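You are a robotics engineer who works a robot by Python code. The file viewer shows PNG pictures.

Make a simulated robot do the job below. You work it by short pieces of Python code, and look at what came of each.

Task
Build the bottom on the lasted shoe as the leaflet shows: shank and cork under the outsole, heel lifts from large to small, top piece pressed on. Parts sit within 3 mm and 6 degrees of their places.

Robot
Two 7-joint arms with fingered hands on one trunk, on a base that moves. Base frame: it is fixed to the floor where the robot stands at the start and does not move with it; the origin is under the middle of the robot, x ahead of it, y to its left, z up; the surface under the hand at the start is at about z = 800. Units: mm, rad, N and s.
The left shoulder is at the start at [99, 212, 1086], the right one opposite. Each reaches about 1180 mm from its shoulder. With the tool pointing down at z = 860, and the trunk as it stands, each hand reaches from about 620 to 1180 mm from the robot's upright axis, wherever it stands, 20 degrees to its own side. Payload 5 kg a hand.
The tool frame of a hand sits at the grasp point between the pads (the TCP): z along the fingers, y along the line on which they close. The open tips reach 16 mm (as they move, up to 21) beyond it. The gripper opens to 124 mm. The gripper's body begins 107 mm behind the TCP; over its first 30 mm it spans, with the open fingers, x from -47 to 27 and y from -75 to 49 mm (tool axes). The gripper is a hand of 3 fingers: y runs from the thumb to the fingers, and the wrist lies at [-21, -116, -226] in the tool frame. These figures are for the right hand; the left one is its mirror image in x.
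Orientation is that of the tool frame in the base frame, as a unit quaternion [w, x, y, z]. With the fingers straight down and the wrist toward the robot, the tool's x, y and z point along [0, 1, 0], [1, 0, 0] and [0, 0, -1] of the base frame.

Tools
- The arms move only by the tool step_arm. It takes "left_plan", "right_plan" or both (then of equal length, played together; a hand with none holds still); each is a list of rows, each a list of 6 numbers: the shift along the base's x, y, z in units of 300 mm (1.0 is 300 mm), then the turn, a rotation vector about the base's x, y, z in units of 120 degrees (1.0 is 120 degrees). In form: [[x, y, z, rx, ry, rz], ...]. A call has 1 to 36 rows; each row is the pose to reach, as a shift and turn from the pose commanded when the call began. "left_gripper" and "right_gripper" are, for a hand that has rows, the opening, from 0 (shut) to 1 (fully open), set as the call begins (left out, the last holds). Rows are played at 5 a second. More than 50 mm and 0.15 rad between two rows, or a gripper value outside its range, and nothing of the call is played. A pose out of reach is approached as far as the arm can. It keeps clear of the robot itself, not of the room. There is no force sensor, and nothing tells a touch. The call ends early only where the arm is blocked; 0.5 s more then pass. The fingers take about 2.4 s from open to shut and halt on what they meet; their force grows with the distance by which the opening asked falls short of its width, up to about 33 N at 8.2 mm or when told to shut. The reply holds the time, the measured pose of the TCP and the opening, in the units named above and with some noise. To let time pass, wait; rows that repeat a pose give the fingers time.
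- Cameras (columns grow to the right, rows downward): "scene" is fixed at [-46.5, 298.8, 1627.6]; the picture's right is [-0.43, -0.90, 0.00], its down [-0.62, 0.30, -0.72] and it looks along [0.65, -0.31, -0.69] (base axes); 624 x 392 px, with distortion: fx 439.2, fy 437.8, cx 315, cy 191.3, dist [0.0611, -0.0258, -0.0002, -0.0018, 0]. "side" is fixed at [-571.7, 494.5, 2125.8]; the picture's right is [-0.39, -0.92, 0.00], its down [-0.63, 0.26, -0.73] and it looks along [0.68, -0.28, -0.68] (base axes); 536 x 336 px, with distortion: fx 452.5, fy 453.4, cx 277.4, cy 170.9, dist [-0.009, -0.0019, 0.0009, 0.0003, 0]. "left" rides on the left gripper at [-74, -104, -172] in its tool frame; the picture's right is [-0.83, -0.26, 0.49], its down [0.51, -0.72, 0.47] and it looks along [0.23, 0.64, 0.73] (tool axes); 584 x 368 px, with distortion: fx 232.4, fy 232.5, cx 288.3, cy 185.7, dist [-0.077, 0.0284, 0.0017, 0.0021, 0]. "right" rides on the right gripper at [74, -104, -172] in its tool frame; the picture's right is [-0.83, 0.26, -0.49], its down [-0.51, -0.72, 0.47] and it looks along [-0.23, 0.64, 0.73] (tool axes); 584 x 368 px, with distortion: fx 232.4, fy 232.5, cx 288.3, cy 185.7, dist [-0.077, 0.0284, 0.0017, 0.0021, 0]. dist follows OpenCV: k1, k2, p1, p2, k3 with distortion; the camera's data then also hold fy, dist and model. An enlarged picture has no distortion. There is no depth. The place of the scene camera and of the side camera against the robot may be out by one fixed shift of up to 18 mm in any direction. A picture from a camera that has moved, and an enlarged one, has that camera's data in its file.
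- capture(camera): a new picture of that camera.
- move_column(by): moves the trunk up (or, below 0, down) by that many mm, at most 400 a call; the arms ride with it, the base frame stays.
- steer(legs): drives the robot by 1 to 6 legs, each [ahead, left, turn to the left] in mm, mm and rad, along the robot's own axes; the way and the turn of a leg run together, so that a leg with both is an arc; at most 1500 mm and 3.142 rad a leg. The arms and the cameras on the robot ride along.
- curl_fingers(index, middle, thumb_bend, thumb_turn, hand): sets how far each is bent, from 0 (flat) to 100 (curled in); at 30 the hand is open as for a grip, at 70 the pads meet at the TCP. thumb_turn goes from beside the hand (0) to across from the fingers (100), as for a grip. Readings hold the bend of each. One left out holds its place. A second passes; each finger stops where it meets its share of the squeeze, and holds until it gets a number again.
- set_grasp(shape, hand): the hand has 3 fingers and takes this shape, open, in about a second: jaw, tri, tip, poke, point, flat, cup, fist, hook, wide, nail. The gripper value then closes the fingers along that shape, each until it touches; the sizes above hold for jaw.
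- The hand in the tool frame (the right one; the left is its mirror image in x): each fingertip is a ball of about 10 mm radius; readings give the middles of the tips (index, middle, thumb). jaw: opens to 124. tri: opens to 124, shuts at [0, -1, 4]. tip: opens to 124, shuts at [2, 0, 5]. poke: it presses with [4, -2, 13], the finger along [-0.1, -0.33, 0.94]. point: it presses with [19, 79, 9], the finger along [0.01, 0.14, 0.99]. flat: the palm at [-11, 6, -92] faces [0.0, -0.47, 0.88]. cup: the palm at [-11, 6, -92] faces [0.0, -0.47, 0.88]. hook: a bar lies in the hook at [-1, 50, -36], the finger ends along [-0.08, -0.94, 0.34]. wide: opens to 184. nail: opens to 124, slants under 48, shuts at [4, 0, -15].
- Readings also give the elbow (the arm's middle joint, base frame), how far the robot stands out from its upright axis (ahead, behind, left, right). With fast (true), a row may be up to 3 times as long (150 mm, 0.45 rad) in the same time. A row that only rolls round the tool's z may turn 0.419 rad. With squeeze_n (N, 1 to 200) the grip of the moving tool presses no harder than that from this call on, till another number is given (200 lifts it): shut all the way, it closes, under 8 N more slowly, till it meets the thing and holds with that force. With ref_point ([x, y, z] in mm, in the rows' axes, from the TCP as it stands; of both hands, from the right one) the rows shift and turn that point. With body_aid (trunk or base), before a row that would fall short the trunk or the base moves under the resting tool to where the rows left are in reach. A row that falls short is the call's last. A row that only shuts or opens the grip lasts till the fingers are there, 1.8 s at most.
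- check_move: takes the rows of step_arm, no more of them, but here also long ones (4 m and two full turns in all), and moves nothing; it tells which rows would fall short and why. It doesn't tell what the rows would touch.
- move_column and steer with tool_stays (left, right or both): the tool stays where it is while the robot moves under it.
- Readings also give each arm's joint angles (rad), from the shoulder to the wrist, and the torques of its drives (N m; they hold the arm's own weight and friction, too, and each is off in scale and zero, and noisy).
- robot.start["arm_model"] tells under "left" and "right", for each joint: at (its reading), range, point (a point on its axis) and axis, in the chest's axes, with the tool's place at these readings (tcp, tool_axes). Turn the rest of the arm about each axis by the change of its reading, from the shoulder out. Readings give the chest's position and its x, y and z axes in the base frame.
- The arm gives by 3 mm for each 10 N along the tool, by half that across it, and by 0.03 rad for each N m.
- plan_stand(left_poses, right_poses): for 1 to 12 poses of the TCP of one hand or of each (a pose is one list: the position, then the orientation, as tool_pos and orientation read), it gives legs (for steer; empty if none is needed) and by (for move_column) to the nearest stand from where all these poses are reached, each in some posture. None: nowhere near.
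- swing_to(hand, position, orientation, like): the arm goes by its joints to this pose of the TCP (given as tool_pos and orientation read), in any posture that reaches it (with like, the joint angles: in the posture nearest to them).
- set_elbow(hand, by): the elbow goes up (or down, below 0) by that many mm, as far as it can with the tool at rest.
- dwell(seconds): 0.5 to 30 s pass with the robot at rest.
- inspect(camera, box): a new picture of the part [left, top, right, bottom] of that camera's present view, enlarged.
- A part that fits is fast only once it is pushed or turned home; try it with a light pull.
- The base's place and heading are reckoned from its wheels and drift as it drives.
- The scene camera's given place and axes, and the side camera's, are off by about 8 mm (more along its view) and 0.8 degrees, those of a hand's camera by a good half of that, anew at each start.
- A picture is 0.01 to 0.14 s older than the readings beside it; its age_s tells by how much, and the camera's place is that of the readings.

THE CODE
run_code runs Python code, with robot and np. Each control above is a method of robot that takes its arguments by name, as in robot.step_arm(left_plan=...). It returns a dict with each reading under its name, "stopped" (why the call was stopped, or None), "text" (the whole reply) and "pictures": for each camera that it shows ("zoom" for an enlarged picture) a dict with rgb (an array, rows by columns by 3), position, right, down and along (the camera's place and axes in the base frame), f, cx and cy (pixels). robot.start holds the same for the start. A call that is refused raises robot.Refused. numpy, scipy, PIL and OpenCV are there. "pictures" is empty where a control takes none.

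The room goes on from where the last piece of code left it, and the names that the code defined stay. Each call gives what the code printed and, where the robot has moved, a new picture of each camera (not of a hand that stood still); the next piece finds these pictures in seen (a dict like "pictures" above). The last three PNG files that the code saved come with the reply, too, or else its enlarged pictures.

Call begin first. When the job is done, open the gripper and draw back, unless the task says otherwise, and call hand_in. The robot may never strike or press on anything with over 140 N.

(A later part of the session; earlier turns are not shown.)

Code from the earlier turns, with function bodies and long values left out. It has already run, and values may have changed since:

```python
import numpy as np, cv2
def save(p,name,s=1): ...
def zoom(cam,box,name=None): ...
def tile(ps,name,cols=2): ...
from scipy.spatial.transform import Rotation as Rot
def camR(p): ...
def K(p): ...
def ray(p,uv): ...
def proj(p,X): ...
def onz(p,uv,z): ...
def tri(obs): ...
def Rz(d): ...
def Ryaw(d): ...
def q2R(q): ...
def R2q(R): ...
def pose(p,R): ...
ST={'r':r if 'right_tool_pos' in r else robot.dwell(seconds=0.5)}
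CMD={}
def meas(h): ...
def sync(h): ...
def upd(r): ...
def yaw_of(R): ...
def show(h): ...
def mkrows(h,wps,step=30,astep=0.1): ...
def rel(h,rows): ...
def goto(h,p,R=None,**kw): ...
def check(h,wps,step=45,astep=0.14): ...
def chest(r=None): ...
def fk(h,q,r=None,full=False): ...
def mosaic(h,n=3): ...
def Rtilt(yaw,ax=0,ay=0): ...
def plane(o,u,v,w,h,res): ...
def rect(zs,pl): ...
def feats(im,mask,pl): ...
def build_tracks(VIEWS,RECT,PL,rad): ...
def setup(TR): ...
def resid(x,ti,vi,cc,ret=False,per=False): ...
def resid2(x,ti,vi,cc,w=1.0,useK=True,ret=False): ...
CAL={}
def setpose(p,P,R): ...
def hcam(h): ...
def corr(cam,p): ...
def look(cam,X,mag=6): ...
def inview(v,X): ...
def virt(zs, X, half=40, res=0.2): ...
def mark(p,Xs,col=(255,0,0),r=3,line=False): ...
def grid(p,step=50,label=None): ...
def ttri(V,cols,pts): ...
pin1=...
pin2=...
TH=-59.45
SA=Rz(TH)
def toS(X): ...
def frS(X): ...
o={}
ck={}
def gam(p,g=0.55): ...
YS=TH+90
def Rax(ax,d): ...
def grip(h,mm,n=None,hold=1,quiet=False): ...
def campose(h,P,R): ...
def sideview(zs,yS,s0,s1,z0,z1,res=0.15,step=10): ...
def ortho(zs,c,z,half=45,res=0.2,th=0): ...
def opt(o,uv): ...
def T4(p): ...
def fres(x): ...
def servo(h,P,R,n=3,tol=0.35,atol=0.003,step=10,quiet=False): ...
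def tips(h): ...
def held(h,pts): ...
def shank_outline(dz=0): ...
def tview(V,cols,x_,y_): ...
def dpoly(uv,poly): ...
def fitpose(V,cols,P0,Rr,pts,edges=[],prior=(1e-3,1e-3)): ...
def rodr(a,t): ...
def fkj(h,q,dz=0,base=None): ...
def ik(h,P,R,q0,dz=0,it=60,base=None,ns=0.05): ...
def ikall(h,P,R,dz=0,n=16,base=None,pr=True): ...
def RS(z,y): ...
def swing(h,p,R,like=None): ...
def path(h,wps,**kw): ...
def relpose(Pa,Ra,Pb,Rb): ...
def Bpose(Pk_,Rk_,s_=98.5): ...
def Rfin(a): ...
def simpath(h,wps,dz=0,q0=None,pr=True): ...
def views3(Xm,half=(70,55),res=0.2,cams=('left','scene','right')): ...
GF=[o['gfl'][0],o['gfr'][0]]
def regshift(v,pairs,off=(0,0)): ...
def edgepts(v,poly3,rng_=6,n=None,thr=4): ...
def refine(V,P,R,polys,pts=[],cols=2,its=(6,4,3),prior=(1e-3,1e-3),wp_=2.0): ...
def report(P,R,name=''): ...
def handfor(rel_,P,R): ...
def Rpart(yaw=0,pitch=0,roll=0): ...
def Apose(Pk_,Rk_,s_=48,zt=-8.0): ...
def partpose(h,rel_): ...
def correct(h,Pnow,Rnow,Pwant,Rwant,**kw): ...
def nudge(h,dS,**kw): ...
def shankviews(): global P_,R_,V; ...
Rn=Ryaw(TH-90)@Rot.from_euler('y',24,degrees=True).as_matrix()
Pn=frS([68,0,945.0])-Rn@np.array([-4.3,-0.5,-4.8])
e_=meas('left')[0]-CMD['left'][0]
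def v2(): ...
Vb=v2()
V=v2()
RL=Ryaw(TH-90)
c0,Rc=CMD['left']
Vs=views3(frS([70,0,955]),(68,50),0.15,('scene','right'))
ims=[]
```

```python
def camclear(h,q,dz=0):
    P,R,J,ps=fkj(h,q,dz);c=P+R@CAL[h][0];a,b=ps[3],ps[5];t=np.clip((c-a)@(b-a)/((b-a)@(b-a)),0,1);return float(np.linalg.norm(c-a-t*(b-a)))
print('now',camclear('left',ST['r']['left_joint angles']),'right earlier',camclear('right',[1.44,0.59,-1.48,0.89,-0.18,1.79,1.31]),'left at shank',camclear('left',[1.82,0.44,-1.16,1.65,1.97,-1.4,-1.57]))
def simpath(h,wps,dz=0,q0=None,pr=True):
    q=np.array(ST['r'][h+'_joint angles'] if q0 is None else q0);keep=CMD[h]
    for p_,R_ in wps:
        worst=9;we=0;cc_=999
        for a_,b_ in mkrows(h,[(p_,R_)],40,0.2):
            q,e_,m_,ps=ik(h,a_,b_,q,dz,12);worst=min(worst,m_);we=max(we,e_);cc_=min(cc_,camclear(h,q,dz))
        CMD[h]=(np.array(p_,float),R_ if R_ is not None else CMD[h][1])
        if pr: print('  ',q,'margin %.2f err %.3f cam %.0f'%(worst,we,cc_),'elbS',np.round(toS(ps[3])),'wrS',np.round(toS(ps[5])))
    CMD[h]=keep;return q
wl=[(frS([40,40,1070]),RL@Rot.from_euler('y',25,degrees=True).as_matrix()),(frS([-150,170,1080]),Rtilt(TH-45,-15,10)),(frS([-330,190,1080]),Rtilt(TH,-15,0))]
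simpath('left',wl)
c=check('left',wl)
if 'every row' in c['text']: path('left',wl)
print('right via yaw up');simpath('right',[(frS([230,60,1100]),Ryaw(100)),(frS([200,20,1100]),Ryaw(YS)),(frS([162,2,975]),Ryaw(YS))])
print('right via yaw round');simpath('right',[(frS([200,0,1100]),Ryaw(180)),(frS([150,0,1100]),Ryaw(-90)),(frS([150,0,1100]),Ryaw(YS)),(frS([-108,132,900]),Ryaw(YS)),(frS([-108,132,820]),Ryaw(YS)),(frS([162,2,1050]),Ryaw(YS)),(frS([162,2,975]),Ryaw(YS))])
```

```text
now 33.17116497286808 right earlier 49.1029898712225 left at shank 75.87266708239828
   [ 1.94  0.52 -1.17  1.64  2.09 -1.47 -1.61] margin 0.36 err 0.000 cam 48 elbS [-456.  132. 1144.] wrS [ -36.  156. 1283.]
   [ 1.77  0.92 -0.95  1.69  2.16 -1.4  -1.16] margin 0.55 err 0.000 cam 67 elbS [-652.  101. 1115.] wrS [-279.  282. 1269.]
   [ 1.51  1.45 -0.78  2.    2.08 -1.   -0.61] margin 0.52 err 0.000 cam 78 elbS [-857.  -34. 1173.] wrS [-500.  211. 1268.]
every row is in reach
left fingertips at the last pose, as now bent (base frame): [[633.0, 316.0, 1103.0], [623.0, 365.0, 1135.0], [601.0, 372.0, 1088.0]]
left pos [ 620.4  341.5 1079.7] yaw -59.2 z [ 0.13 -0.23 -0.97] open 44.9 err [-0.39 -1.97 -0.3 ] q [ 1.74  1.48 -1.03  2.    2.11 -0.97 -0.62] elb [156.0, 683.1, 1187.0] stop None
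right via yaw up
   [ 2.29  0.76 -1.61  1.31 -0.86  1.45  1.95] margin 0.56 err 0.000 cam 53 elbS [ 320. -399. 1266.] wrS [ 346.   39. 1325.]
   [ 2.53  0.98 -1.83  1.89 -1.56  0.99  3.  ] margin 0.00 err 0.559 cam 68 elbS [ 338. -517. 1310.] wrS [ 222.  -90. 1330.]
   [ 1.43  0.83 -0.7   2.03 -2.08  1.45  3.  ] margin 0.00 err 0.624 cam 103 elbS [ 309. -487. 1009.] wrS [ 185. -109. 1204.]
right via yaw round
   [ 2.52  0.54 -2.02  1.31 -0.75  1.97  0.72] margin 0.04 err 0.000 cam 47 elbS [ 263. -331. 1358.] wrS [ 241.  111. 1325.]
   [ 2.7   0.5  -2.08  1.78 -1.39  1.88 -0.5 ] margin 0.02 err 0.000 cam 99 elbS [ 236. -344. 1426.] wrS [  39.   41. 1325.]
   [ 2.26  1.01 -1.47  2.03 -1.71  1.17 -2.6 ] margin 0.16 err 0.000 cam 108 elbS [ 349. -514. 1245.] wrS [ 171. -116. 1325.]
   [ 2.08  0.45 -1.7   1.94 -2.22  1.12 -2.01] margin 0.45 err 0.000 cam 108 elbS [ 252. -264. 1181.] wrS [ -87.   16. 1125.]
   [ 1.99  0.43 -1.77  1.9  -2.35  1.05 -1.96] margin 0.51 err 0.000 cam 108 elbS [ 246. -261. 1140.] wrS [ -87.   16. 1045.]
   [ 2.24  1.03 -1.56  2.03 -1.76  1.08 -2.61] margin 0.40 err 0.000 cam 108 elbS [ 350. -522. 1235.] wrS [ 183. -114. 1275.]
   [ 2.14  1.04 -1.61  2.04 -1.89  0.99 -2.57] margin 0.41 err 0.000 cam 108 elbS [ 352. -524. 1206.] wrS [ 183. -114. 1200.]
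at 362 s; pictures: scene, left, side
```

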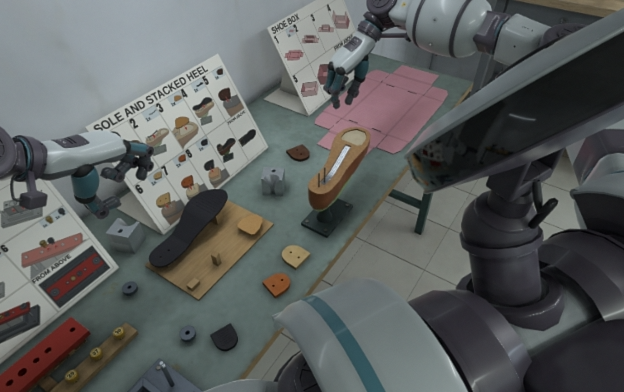

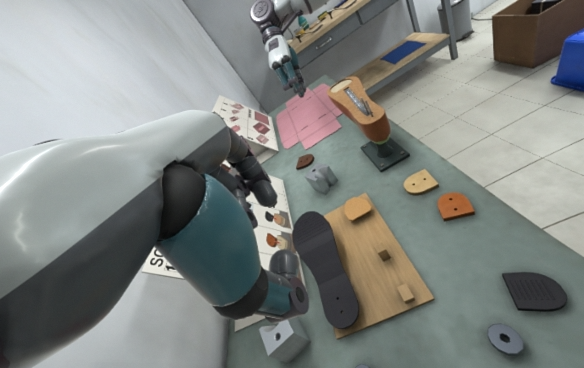

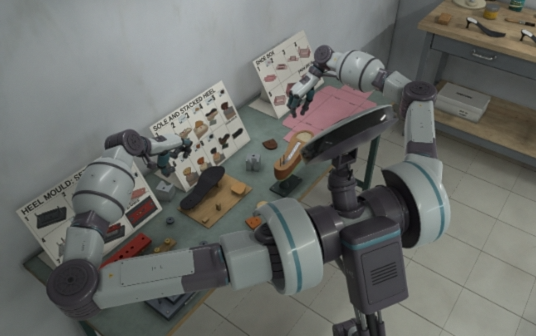

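```python
upd(robot.set_grasp(shape='jaw',hand='right'));grip('right',78,n=200)
Rck=RS([-0.06,0,-1],[-1,0,0.06]);print(yaw_of(Rck))
wr=[(frS([200,100,1050]),Rck),(frS([-97,133,1000]),Rck),(frS([-97,133,826]),Rck),(frS([-60,133,1020]),Rck),(frS([173,3,1020]),Rck),(frS([173,3,988]),Rck)]
simpath('right',wr)
Xc=frS([-97,133,823])
V=views3(Xc,(48,40),0.14,('left','scene','right'))
CK=np.array([frS([-127.7,153.2,824.5])]+[ck[k][0] for k in ('br','r2','r3','fr','fl','l3','l2')])
tile([grid(mark(z,CK)) for z in V],'a.png',2)
```

```text
opening 79.1 tips [[9.4, 50.0, 4.6], [-15.2, 47.1, 4.6], [0.6, -48.9, 4.1]] bend [44.0, 45.0, 45.0, 99.0] None
120.55000000000001
   [ 2.22  0.58 -1.64  1.1  -0.77  1.62  1.59] margin 0.39 err 0.000 cam 43 elbS [ 286. -319. 1245.] wrS [ 329.  121. 1268.]
   [ 2.15  0.39 -1.6   1.47 -0.89  1.22  2.  ] margin 0.45 err 0.000 cam 45 elbS [ 232. -241. 1218.] wrS [  32.  154. 1218.]
   [ 1.92  0.37 -1.63  1.42 -1.05  1.12  1.89] margin 0.77 err 0.000 cam 75 elbS [ 222. -240. 1113.] wrS [  32.  154. 1044.]
   [ 2.12  0.42 -1.52  1.44 -0.92  1.32  1.99] margin 0.69 err 0.000 cam 65 elbS [ 242. -253. 1209.] wrS [  69.  154. 1238.]
   [ 2.14  0.81 -1.54  1.49 -0.85  1.52  1.72] margin 0.49 err 0.000 cam 46 elbS [ 331. -417. 1212.] wrS [ 302.   24. 1238.]
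   [ 2.11  0.81 -1.56  1.49 -0.87  1.49  1.69] margin 0.52 err 0.000 cam 50 elbS [ 331. -418. 1200.] wrS [ 302.   24. 1206.]
at 364 s; pictures: scene, right, side, a.png
```

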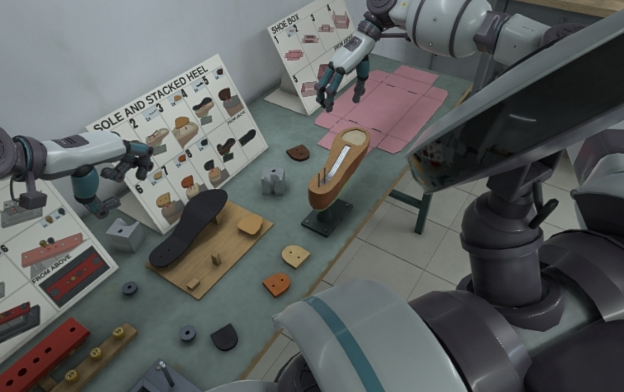

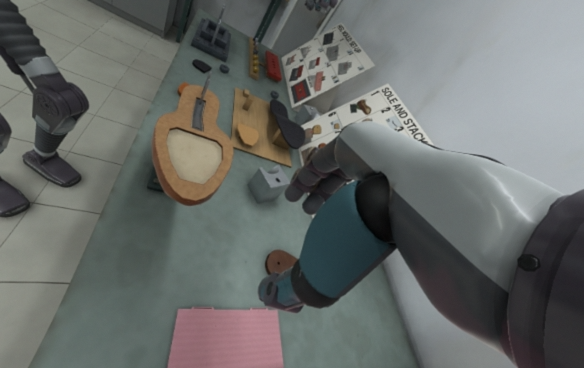

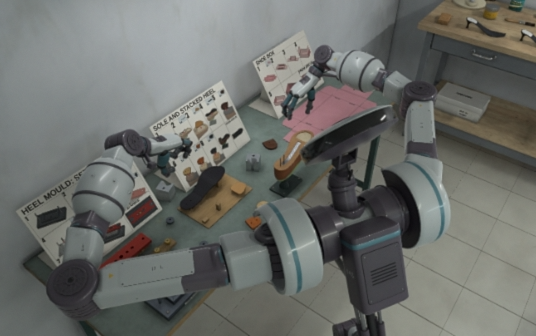

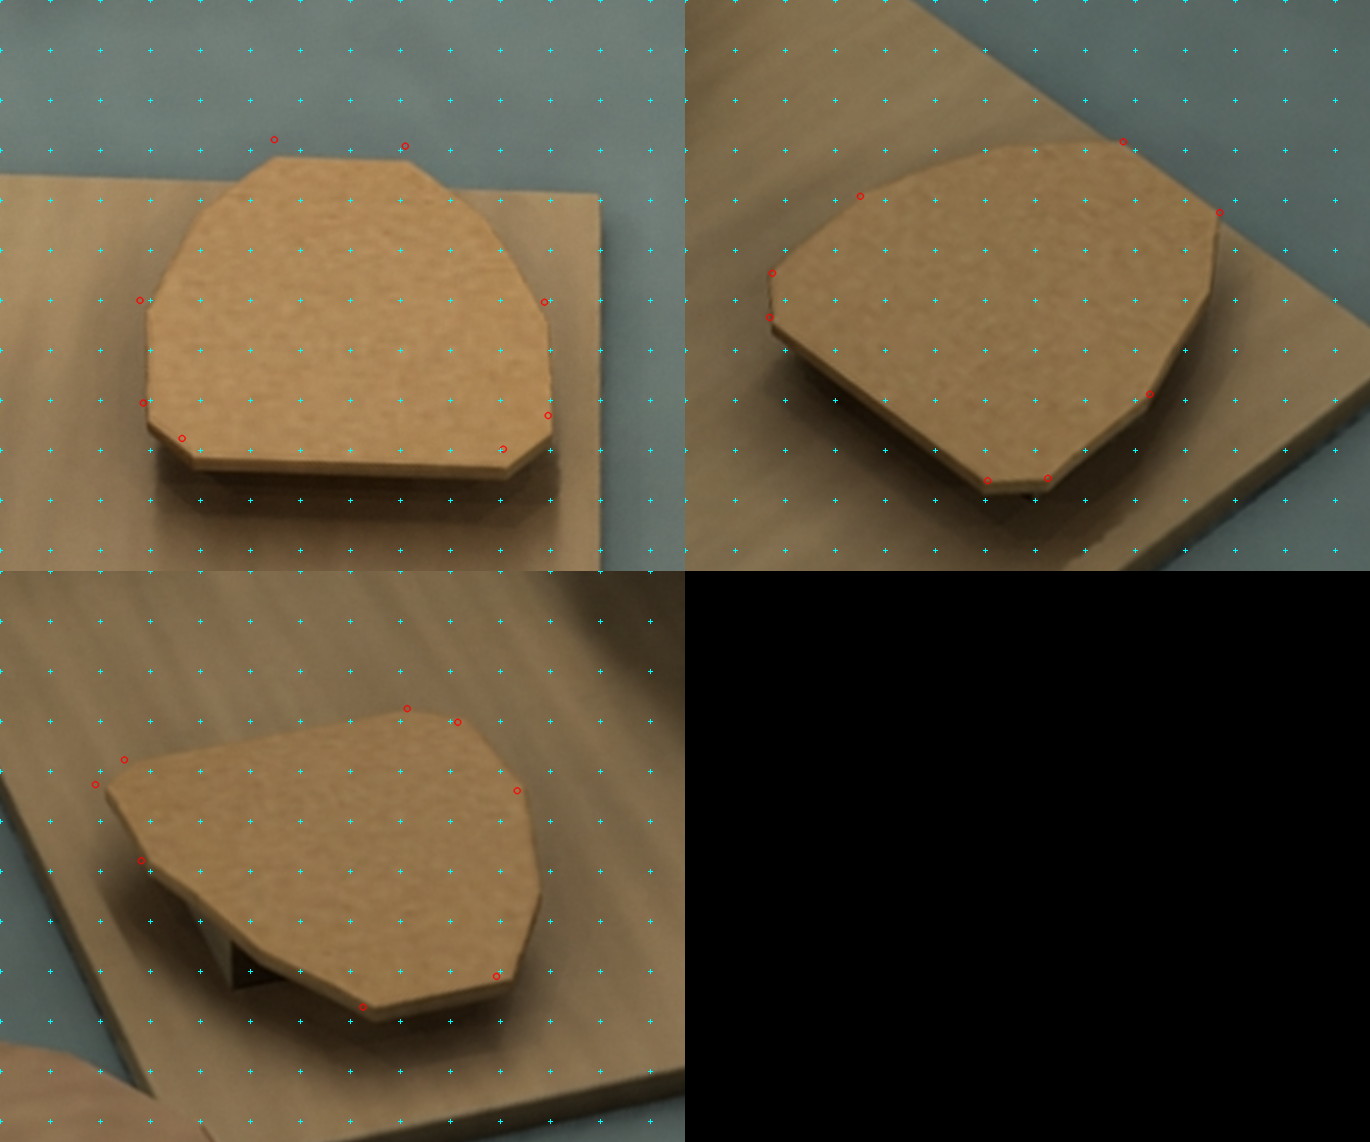

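```python
upd(robot.set_grasp(shape='tip',hand='right'));grip('right',72,n=200)
c0,Rc=CMD['right']
wr=[(frS([250,20,1090]),Rtilt(105,-25,0))]
simpath('right',wr)
c=check('right',wr)
if 'every row' in c['text']: path('right',wr)
swing('right',frS([200,20,1130]),Ryaw(YS),[2.26,1.01,-1.47,1.95,-1.71,1.2,-2.6])
```

```text
opening 72.1 tips [[0.3, 46.4, 4.9], [-12.8, -4.3, -56.3], [0.5, -46.6, 3.3]] bend [46.0, 93.0, 48.0, 100.0] None
   [ 2.12  0.86 -1.5   1.22 -0.51  1.53  1.7 ] margin 0.48 err 0.000 cam 44 elbS [ 338. -440. 1207.] wrS [ 449.  -13. 1245.]
every row is in reach
right fingertips at the last pose, as now bent (base frame): [[758.0, -200.0, 1104.0], [790.0, -265.0, 1139.0], [781.0, -282.0, 1066.0]]
right pos [ 769.2 -241.7 1089.1] yaw 105.2 z [-0.11  0.41 -0.91] open 72.2 err [ 0.    0.73 -0.9 ] q [ 2.13  0.86 -1.53  1.23 -0.5   1.52  1.68] elb [420.3, -553.0, 1215.6] stop None
right pos [ 743.3 -198.9 1130.5] yaw 30.6 z [ 0.    0.01 -1.  ] open 72.2 err [0. 0. 0.] q [ 2.23  1.   -1.39  1.88 -1.65  1.22 -2.74] elb [369.5, -593.8, 1238.1] stop None
at 375 s; pictures: scene, right, side
```

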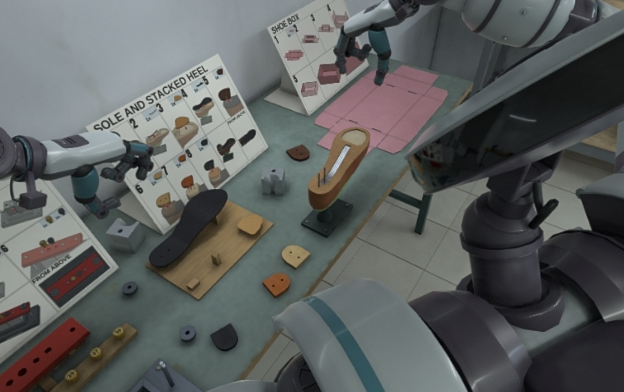

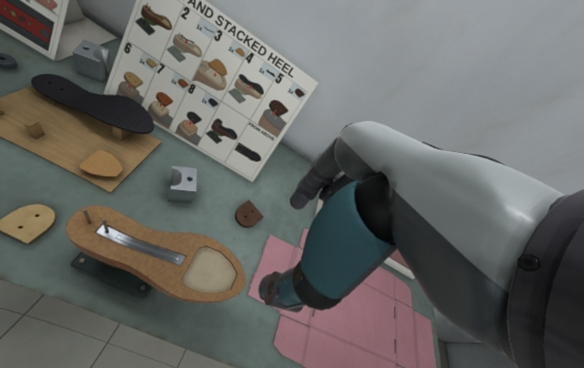

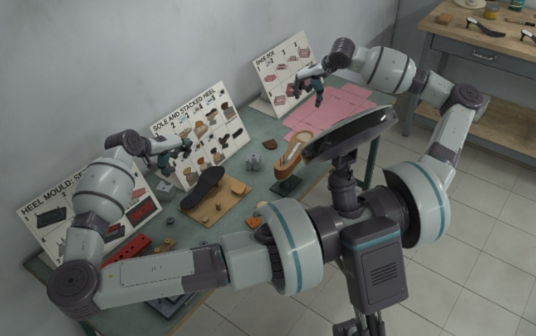

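```python
SHOEPTS=np.array([pin1,pin2]+[frS([s_,y_,z_]) for s_,z_ in ((-25,939),(130,977),(160,984),(235,975)) for y_ in (-40,40)])
def armclear(h,q=None):
    P,R,J,ps=fkj(h,ST['r'][h+'_joint angles'] if q is None else q);out=[]
    for a,b in ((ps[3],ps[5]),(ps[1],ps[3])):
        t=np.clip((SHOEPTS-a)@(b-a)/((b-a)@(b-a)),0,1);out.append(np.linalg.norm(SHOEPTS-a-t[:,None]*(b-a),axis=1).min())
    return round(float(min(out)))
Rc_=Rtilt(YS,1.3,0)
Xpin=frS([-107,132.5,824.3])
Pc_=Xpin-Rc_@np.array([0.8,0,4.1])
wr=[(frS([20,110,1060]),Rc_),(Pc_+[0,0,170],Rc_),(Pc_+[0,0,50],Rc_)]
c=check('right',wr+[(Pc_,Rc_)])
if 'every row' in c['text']:
    path('right',wr);print('forearm axis to shoe',armclear('right'))
OL1=(frS([-285,190,945]),Rtilt(TH,-28,0));cp=campose('left',*OL1);print(toS(cp['position']),proj(cp,Xpin))
c=check('left',[OL1])
if 'every row' in c['text']: goto('left',*OL1)
if armclear('right')>125: goto('right',Pc_+[0,0,14],Rc_,step=10);print(armclear('right'))
upd(robot.dwell(seconds=0.5))
V=views3(Xpin+[0,0,5],(58,40),0.16,('left','scene','right'))
tile([grid(mark(mark(z,CK),tips('right')[[0,2]],r=63,col=(0,255,0))) for z in V],'a.png',2)
```

```text
every row is in reach
right fingertips at the last pose, as now bent (base frame): [[725.0, 144.0, 822.0], [690.0, 109.0, 885.0], [645.0, 97.0, 826.0]]
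right pos [686.6 121.1 878.8] yaw 30.5 z [-0.02 -0.02 -1.  ] open 72.2 err [ 1.49 -0.45  0.4 ] q [ 1.98  0.44 -1.64  1.91 -2.25  1.16 -2.07] elb [523.6, -386.9, 1145.1] stop None
forearm axis to shoe 138
[-451.69  116.19 1043.88] [[351.3  202.71]]
every row is in reach
left fingertips at the last pose, as now bent (base frame): [[653.0, 284.0, 974.0], [640.0, 338.0, 994.0], [623.0, 336.0, 944.0]]
left pos [643.5 306.2 946.9] yaw -59.1 z [ 0.24 -0.4  -0.88] open 45.0 err [-0.16  1.49  1.9 ] q [ 1.43  1.45 -1.09  1.98  2.38 -0.57 -1.1 ] elb [159.8, 686.2, 1156.2] stop None
right pos [686.8 121.1 842.2] yaw 30.5 z [-0.02 -0.02 -1.  ] open 72.2 err [ 1.69 -0.45 -0.2 ] q [ 1.93  0.44 -1.66  1.89 -2.31  1.13 -2.06] elb [522.1, -383.3, 1122.3] stop None
104
at 382 s; pictures: scene, right, left, side, a.png
```

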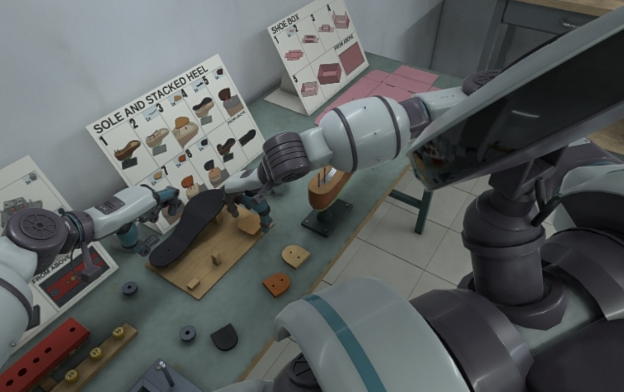

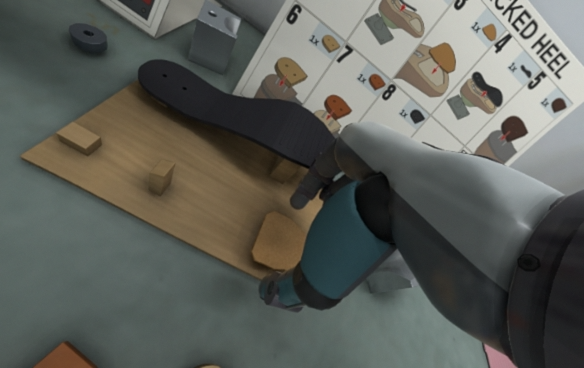

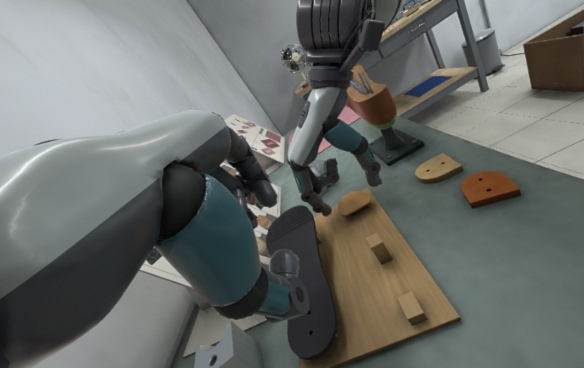

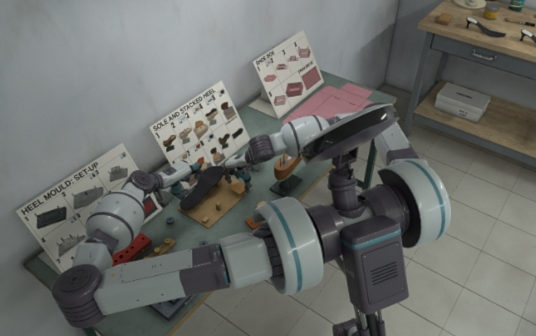

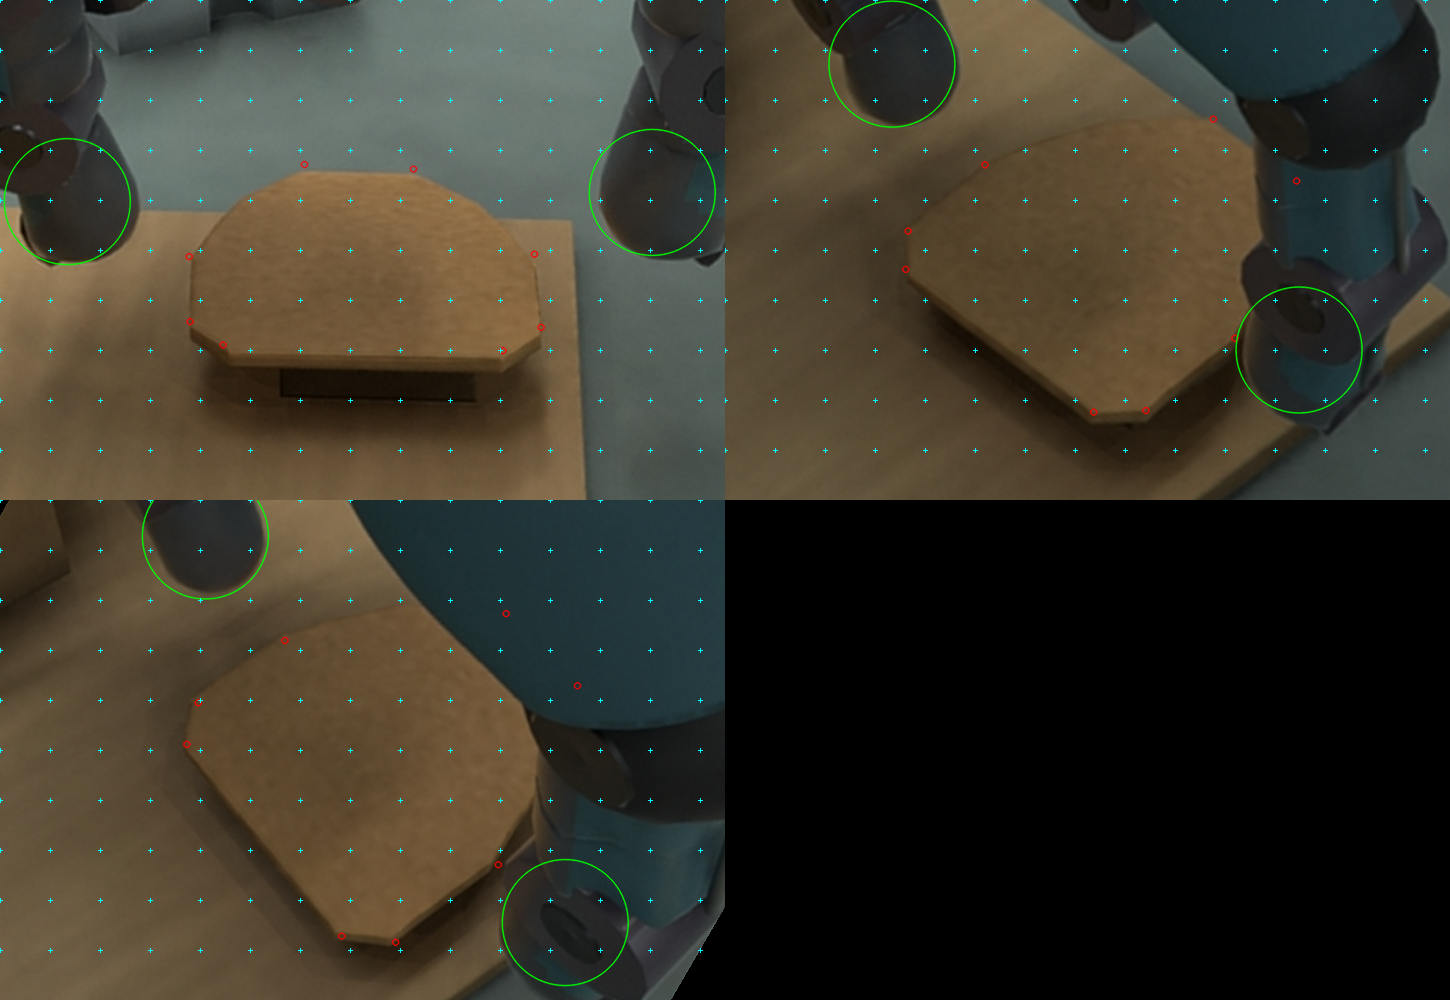

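```python
goto('right',Pc_+[0,0,35],Rc_,step=10)
r=upd(robot.set_elbow(hand='right',by=110));sync('right');show('right');print(armclear('right'))
goto('right',Pc_+[0,0,10],Rc_,step=10);print(armclear('right'))
e_=meas('right')[0]-CMD['right'][0]
if armclear('right')>112:
    goto('right',Pc_-e_,Rc_,step=3,hold=1);print(armclear('right'))
    grip('right',62,n=200);upd(robot.dwell(seconds=0.5));print(toS(tips('right')))
V=views3(Xpin,(58,40),0.16,('left','scene','right'))
tile([grid(mark(mark(z,CK),tips('right')[[0,2]],r=63,col=(0,255,0))) for z in V],'a.png',2)
```

```text
right pos [685.3 121.8 862.3] yaw 30.4 z [-0.02 -0.02 -1.  ] open 72.2 err [ 0.19  0.25 -1.1 ] q [ 1.96  0.44 -1.65  1.9  -2.28  1.15 -2.06] elb [520.4, -385.8, 1133.6] stop None
right pos [685.4 122.  862.8] yaw 30.5 z [-0.02 -0.02 -1.  ] open 72.2 err [0. 0. 0.] q [ 2.2   0.4  -1.92  1.9  -2.21  0.96 -1.89] elb [533.5, -367.0, 1232.5] stop None
137
right pos [685.3 120.9 838.4] yaw 30.5 z [-0.02 -0.01 -1.  ] open 72.2 err [ 0.19 -0.65  0.  ] q [ 2.16  0.4  -1.94  1.89 -2.26  0.95 -1.87] elb [532.9, -366.2, 1214.4] stop None
114
right pos [685.2 120.9 827.9] yaw 30.5 z [-0.02 -0.01 -1.  ] open 72.2 err [ 0.29 -1.31 -0.5 ] q [ 2.14  0.39 -1.94  1.89 -2.28  0.94 -1.87] elb [535.2, -360.3, 1207.7] stop None
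106
opening 62.4 tips [[0.2, 41.0, 4.6], [-12.8, -4.3, -56.3], [-0.9, -42.4, 2.7]] bend [49.0, 93.0, 50.0, 100.0] None
[[-105.75  173.22  822.41]
 [ -92.22  129.39  884.52]
 [-104.71   89.89  826.32]]
at 388 s; pictures: scene, right, side, a.png
```

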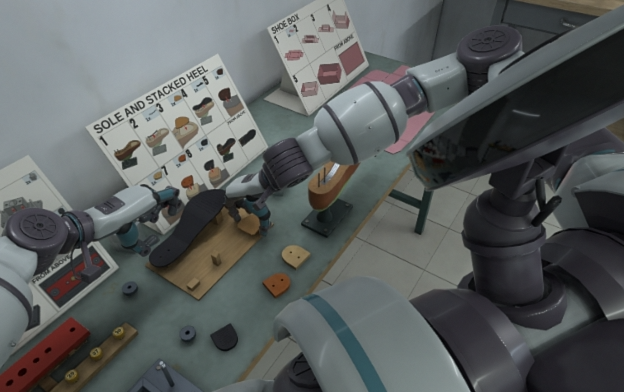

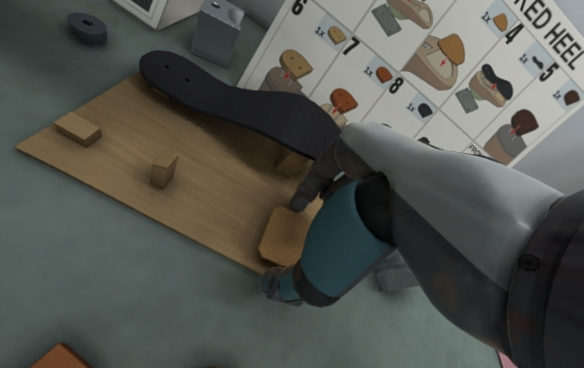

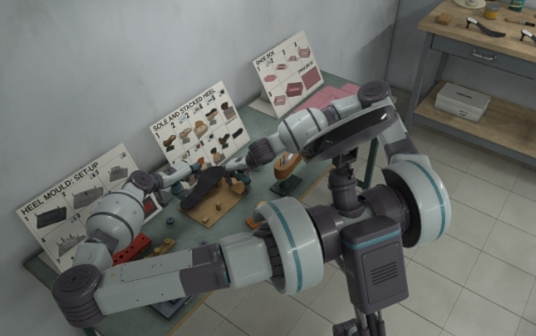

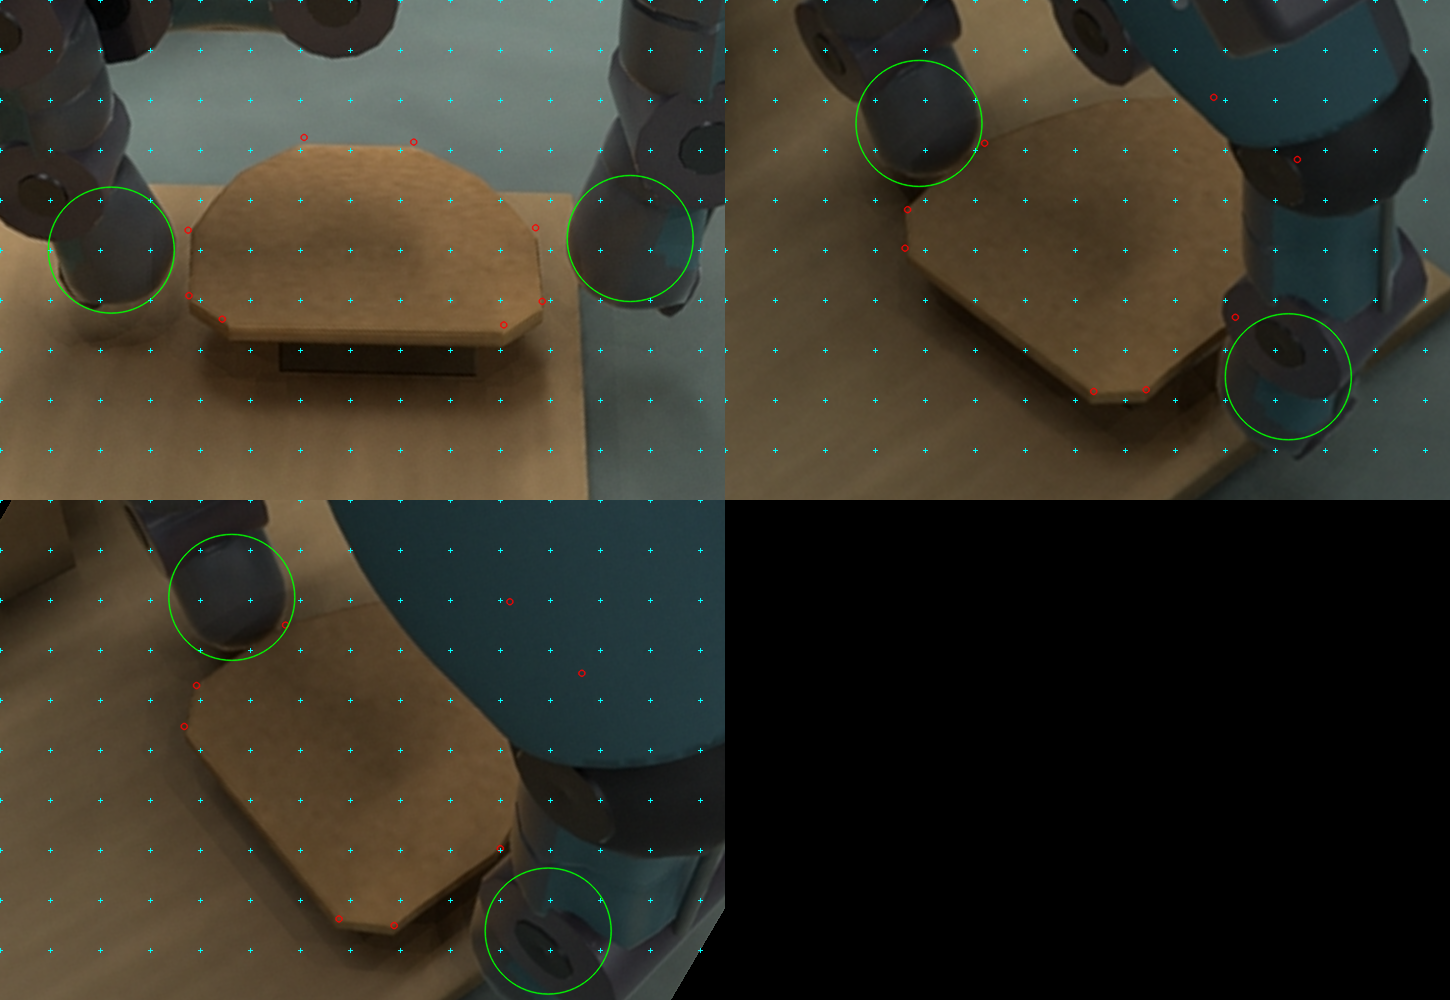

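```python
def level(h,Xmid,yaw,ay=0,n=2):
    # put the middle between finger tip(s) and thumb tip at Xmid, the line between them level
    for i in range(n):
        t=tips(h);f_=t[0] if ST['r'][h+'_shape'] in('tip','nail') else t[:2].mean(0)
        d=f_-t[2];ang=np.degrees(np.arcsin(d[2]/np.linalg.norm(d)));D=Rax(CMD[h][1][:,0],ang) if CMD[h][1][2,2]<0 else np.eye(3)
        if abs((D@d)[2])>abs(d[2]): D=D.T
        m=(f_+t[2])/2
        if abs(d[2])<0.8 and np.linalg.norm(m-Xmid)<0.7: break
        goto(h,Xmid+D@(CMD[h][0]-m),D@CMD[h][1],step=3,astep=0.03,hold=2,quiet=True)
    print('tips S',toS(tips(h)).round(1).tolist())
level('right',frS([-107,132.5,823.7]),YS)
grip('right',0,n=3);upd(robot.dwell(seconds=1));print(ST['r']['right_opening'],toS(tips('right')))
V=views3(Xpin,(58,40),0.16,('left','scene','right'))
tile([grid(mark(mark(z,CK),tips('right')[[0,2]],r=63,col=(0,255,0))) for z in V],'a.png',2)
```

```text
tips S [[-107.0, 173.3, 823.3], [-93.4, 126.7, 883.3], [-106.0, 89.9, 823.5]]
opening 51.3 tips [[-0.5, 36.3, 4.6], [-13.4, -4.2, -64.4], [0.2, -36.8, 3.6]] bend [52.0, 97.0, 54.0, 100.0] None
51.2 [[-106.52  168.65  823.04]
 [ -93.33  126.74  891.14]
 [-107.27   95.54  822.55]]
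at 392 s; pictures: scene, right, side, a.png
```

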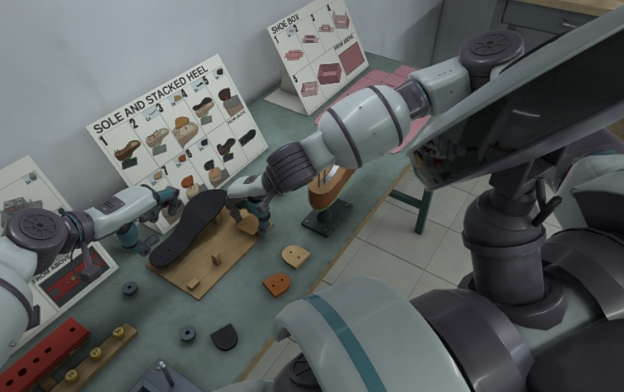

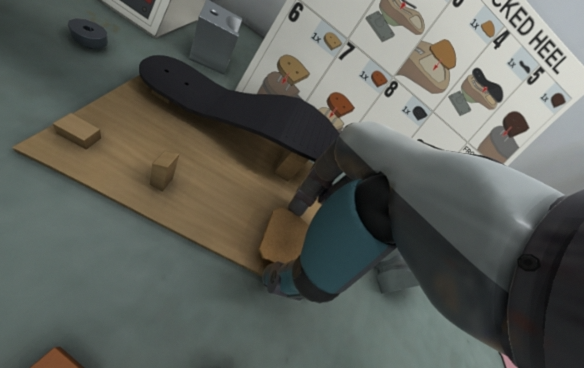

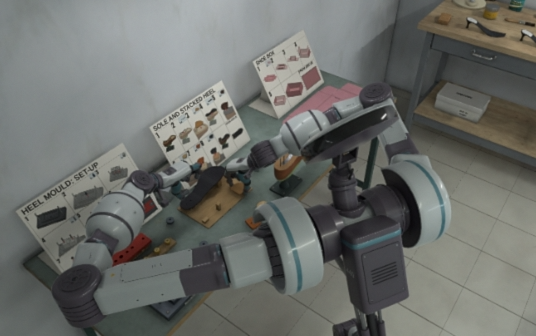

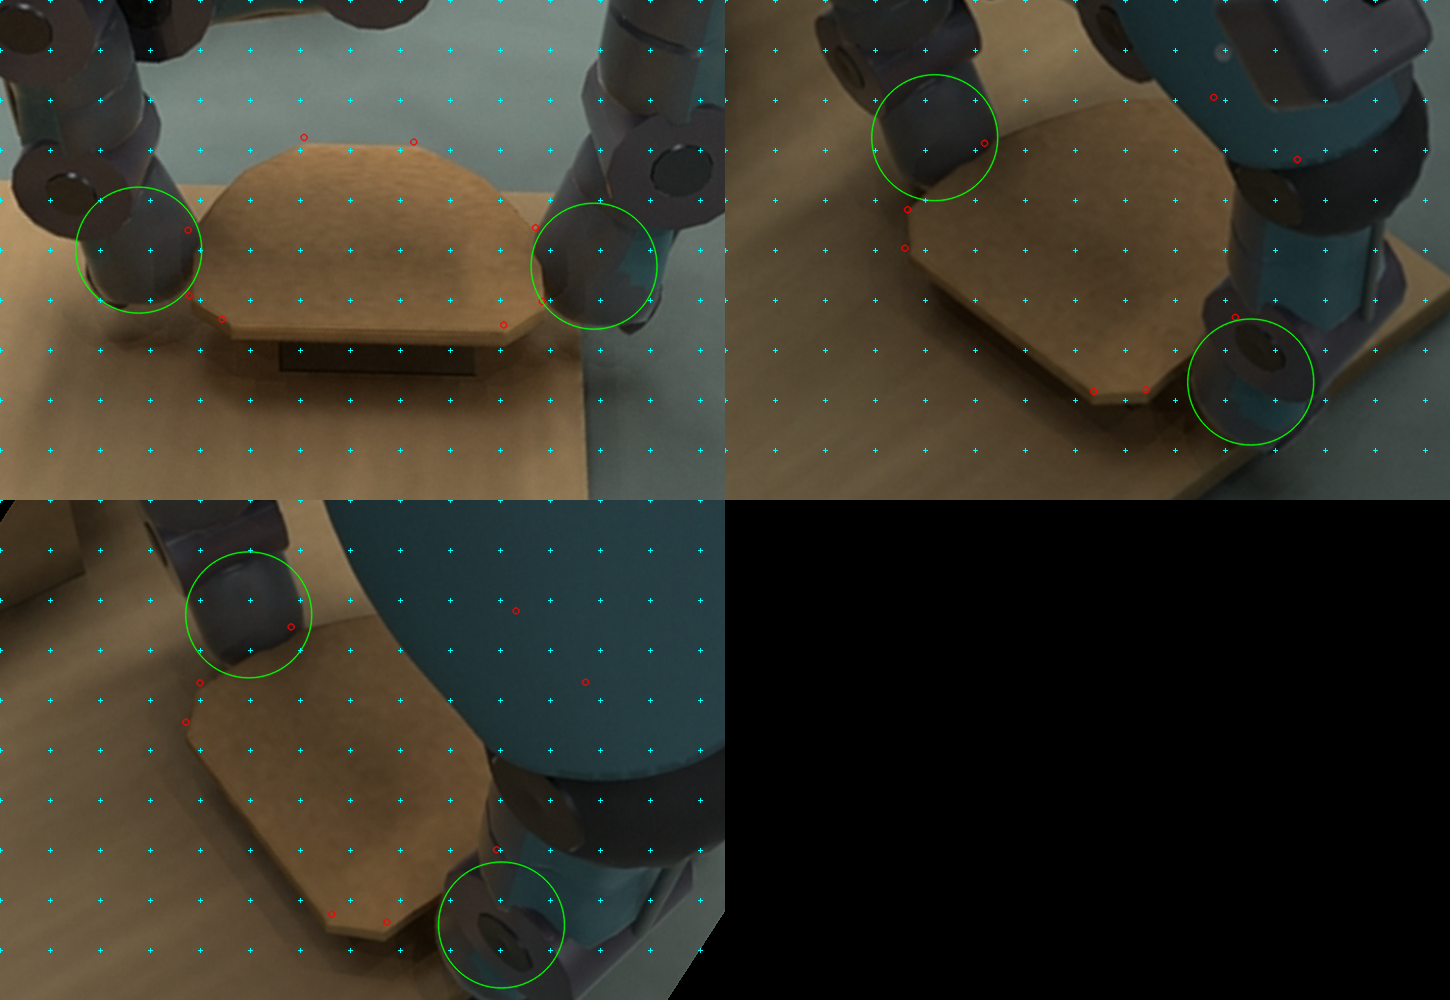

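```python
ckT=(CK-meas('right')[0])@meas('right')[1]
nudge('right',[0,0,7],step=3);upd(robot.dwell(seconds=0.5))
def ownview(h,tpt,half=45,res=0.16):
    P,R=meas(h);X_=P+R@np.array(tpt,float);return views3(X_,(half*1.2,half),res,(h,))[0]
Va=[ownview('right',[0,0,4]),views3(Xpin+[0,0,7],(54,45),0.16,('left',))[0]]
upd(robot.dwell(seconds=8));print(ST['r']['right_opening'])
Vb=[ownview('right',[0,0,4]),views3(Xpin+[0,0,7],(54,45),0.16,('left',))[0]]
print([(np.abs(a['rgb'].astype(float)-b['rgb']).mean(2)>20).sum() for a,b in zip(Va,Vb)])
tile([grid(mark(z,held('right',ckT))) for z in Va+Vb],'a.png',2)
```

```text
right pos [686.  121.7 834.3] yaw 30.5 z [ 0.01  0.01 -1.  ] open 50.9 err [ 0.65 -0.71  0.25] q [ 2.13  0.41 -1.93  1.91 -2.34  0.94 -1.83] elb [527.5, -370.8, 1203.5] stop None
50.9
[np.int64(0), np.int64(24)]
at 401 s; pictures: scene, right, side, a.png
```

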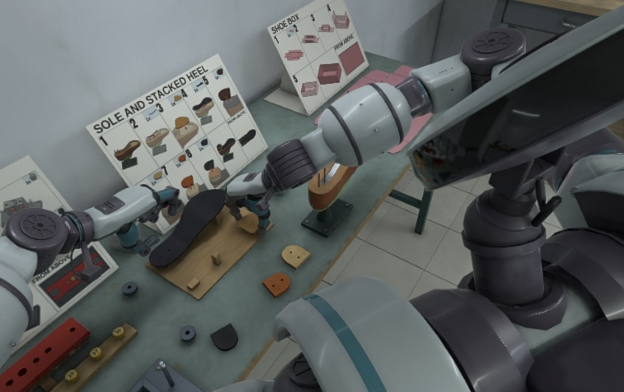

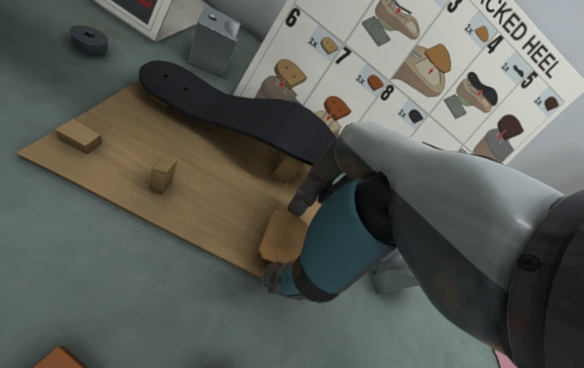

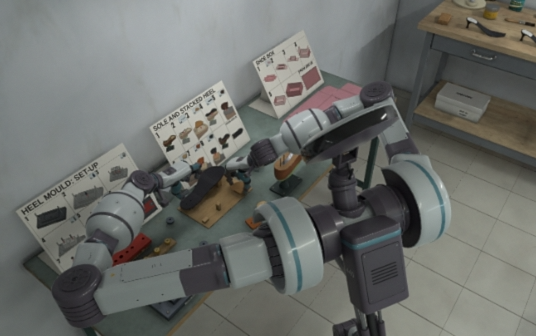

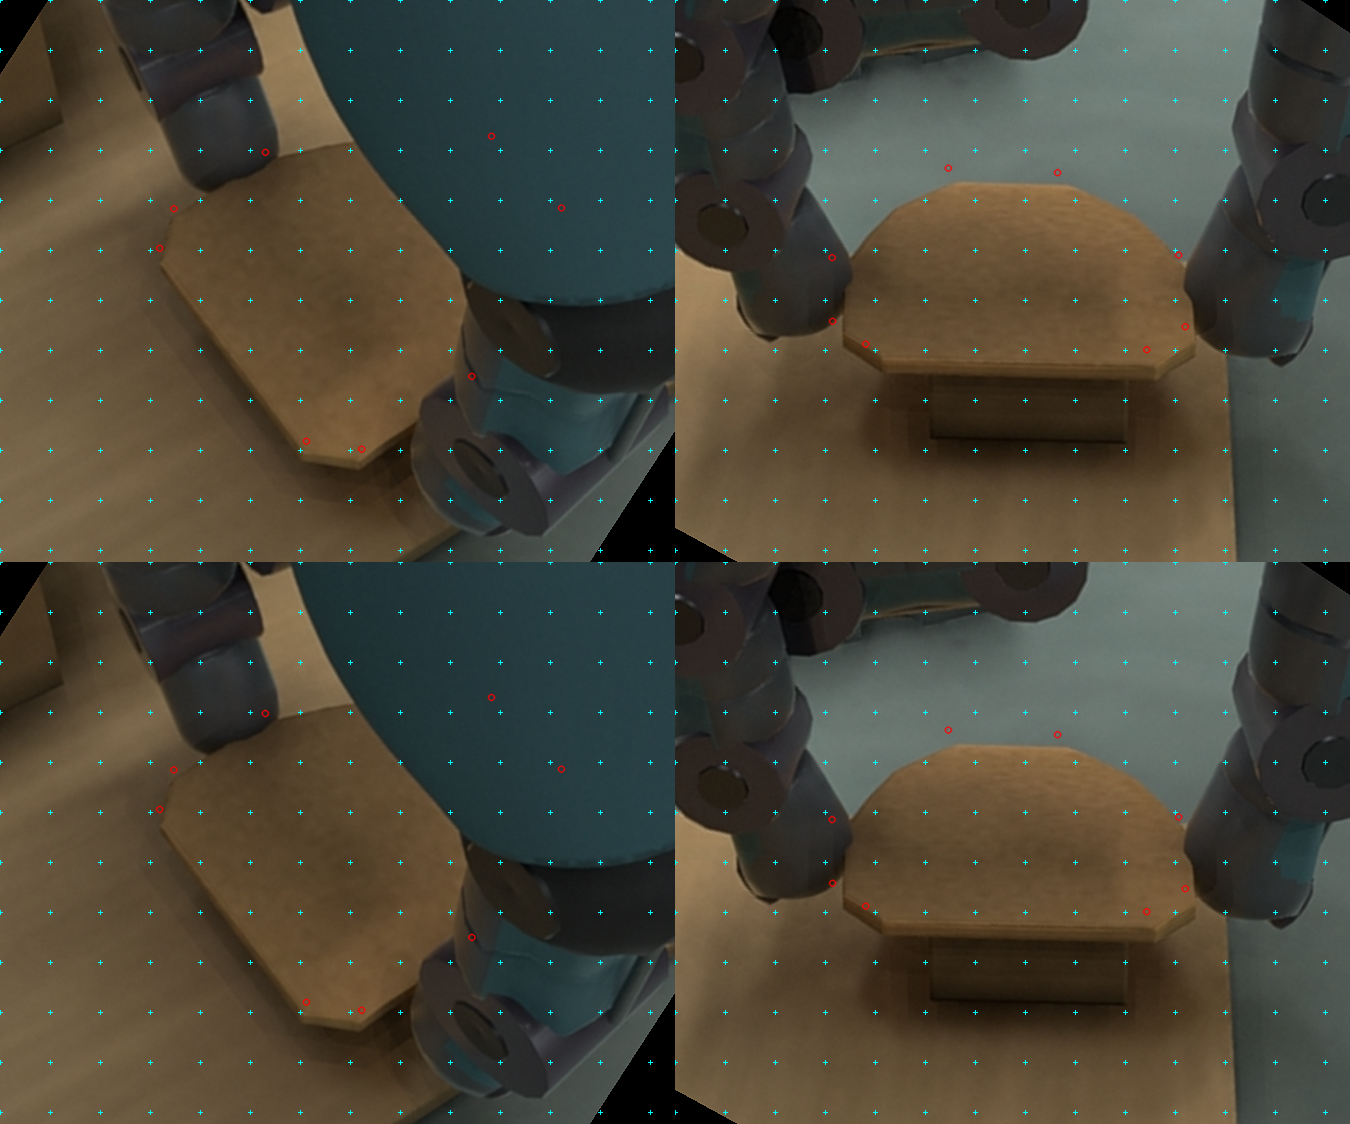

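```python
def rawown(h,tpt=(0,0,4),mag=3.5):
    P,R=meas(h);return look(h,P+R@np.array(tpt,float),mag)
c0,Rc=CMD['right'];s0=toS(c0)
raws=[rawown('right')]
for tgt in ([s0[0],s0[1],880],[s0[0]+60,s0[1],1010],[s0[0]+270,s0[1]-40,1015],[s0[0]+270,s0[1]-129.8,1008]):
    goto('right',frS(tgt),Rc,step=9,quiet=True);raws.append(rawown('right'));print(ST['r']['right_opening'],armclear('right'))
    if ST['r']['right_opening']<48: break
tile(raws,'b.png',3)
OL2=(frS([140,195,1010]),Rtilt(TH-25,-20,0));cp=campose('left',*OL2);print(toS(cp['position']),proj(cp,[frS([173,0,976]),pin2]))
wl=[(frS([-200,200,1050]),Rtilt(TH-10,-20,0)),OL2]
simpath('left',wl);c=check('left',wl)
if 'every row' in c['text']: path('left',wl)
upd(robot.dwell(seconds=0.5))
REC=np.array([o[k][0] for k in ('rl2','rbl','rbr','rr2','rfr','rfl')])
V=views3(frS([170,2,988]),(54,45),0.16,('left','scene','right'))
tile([grid(mark(mark(z,held('right',ckT)),np.r_[REC,GF],col=(0,255,0))) for z in V],'a.png',2)
```

```text
50.9 144
50.9 251
51.3 255
51.2 261
[ -28.32  192.05 1131.12] [[400.92 123.26]
 [593.13 121.66]]
   [ 1.63  1.17 -0.94  1.86  2.05 -0.99 -0.7 ] margin 0.55 err 0.000 cam 105 elbS [-759.   48. 1123.] wrS [-379.  253. 1222.]
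   [ 1.74  0.39 -0.95  1.24  1.8  -1.18 -0.84] margin 0.69 err 0.000 cam 94 elbS [-404.  108. 1062.] wrS [ -19.  293. 1182.]
every row is in reach
left fingertips at the last pose, as now bent (base frame): [[864.0, -85.0, 1035.0], [875.0, -34.0, 1063.0], [858.0, -22.0, 1014.0]]
left pos [ 866.   -59.1 1012.1] yaw -84.1 z [ 0.04 -0.34 -0.94] open 45.0 err [ 2.01 -0.35  2.1 ] q [ 1.88  0.45 -1.21  1.24  2.02 -1.03 -0.89] elb [515.5, 389.5, 1112.3] stop None
at 419 s; pictures: scene, right, left, side, b.png, a.png
```

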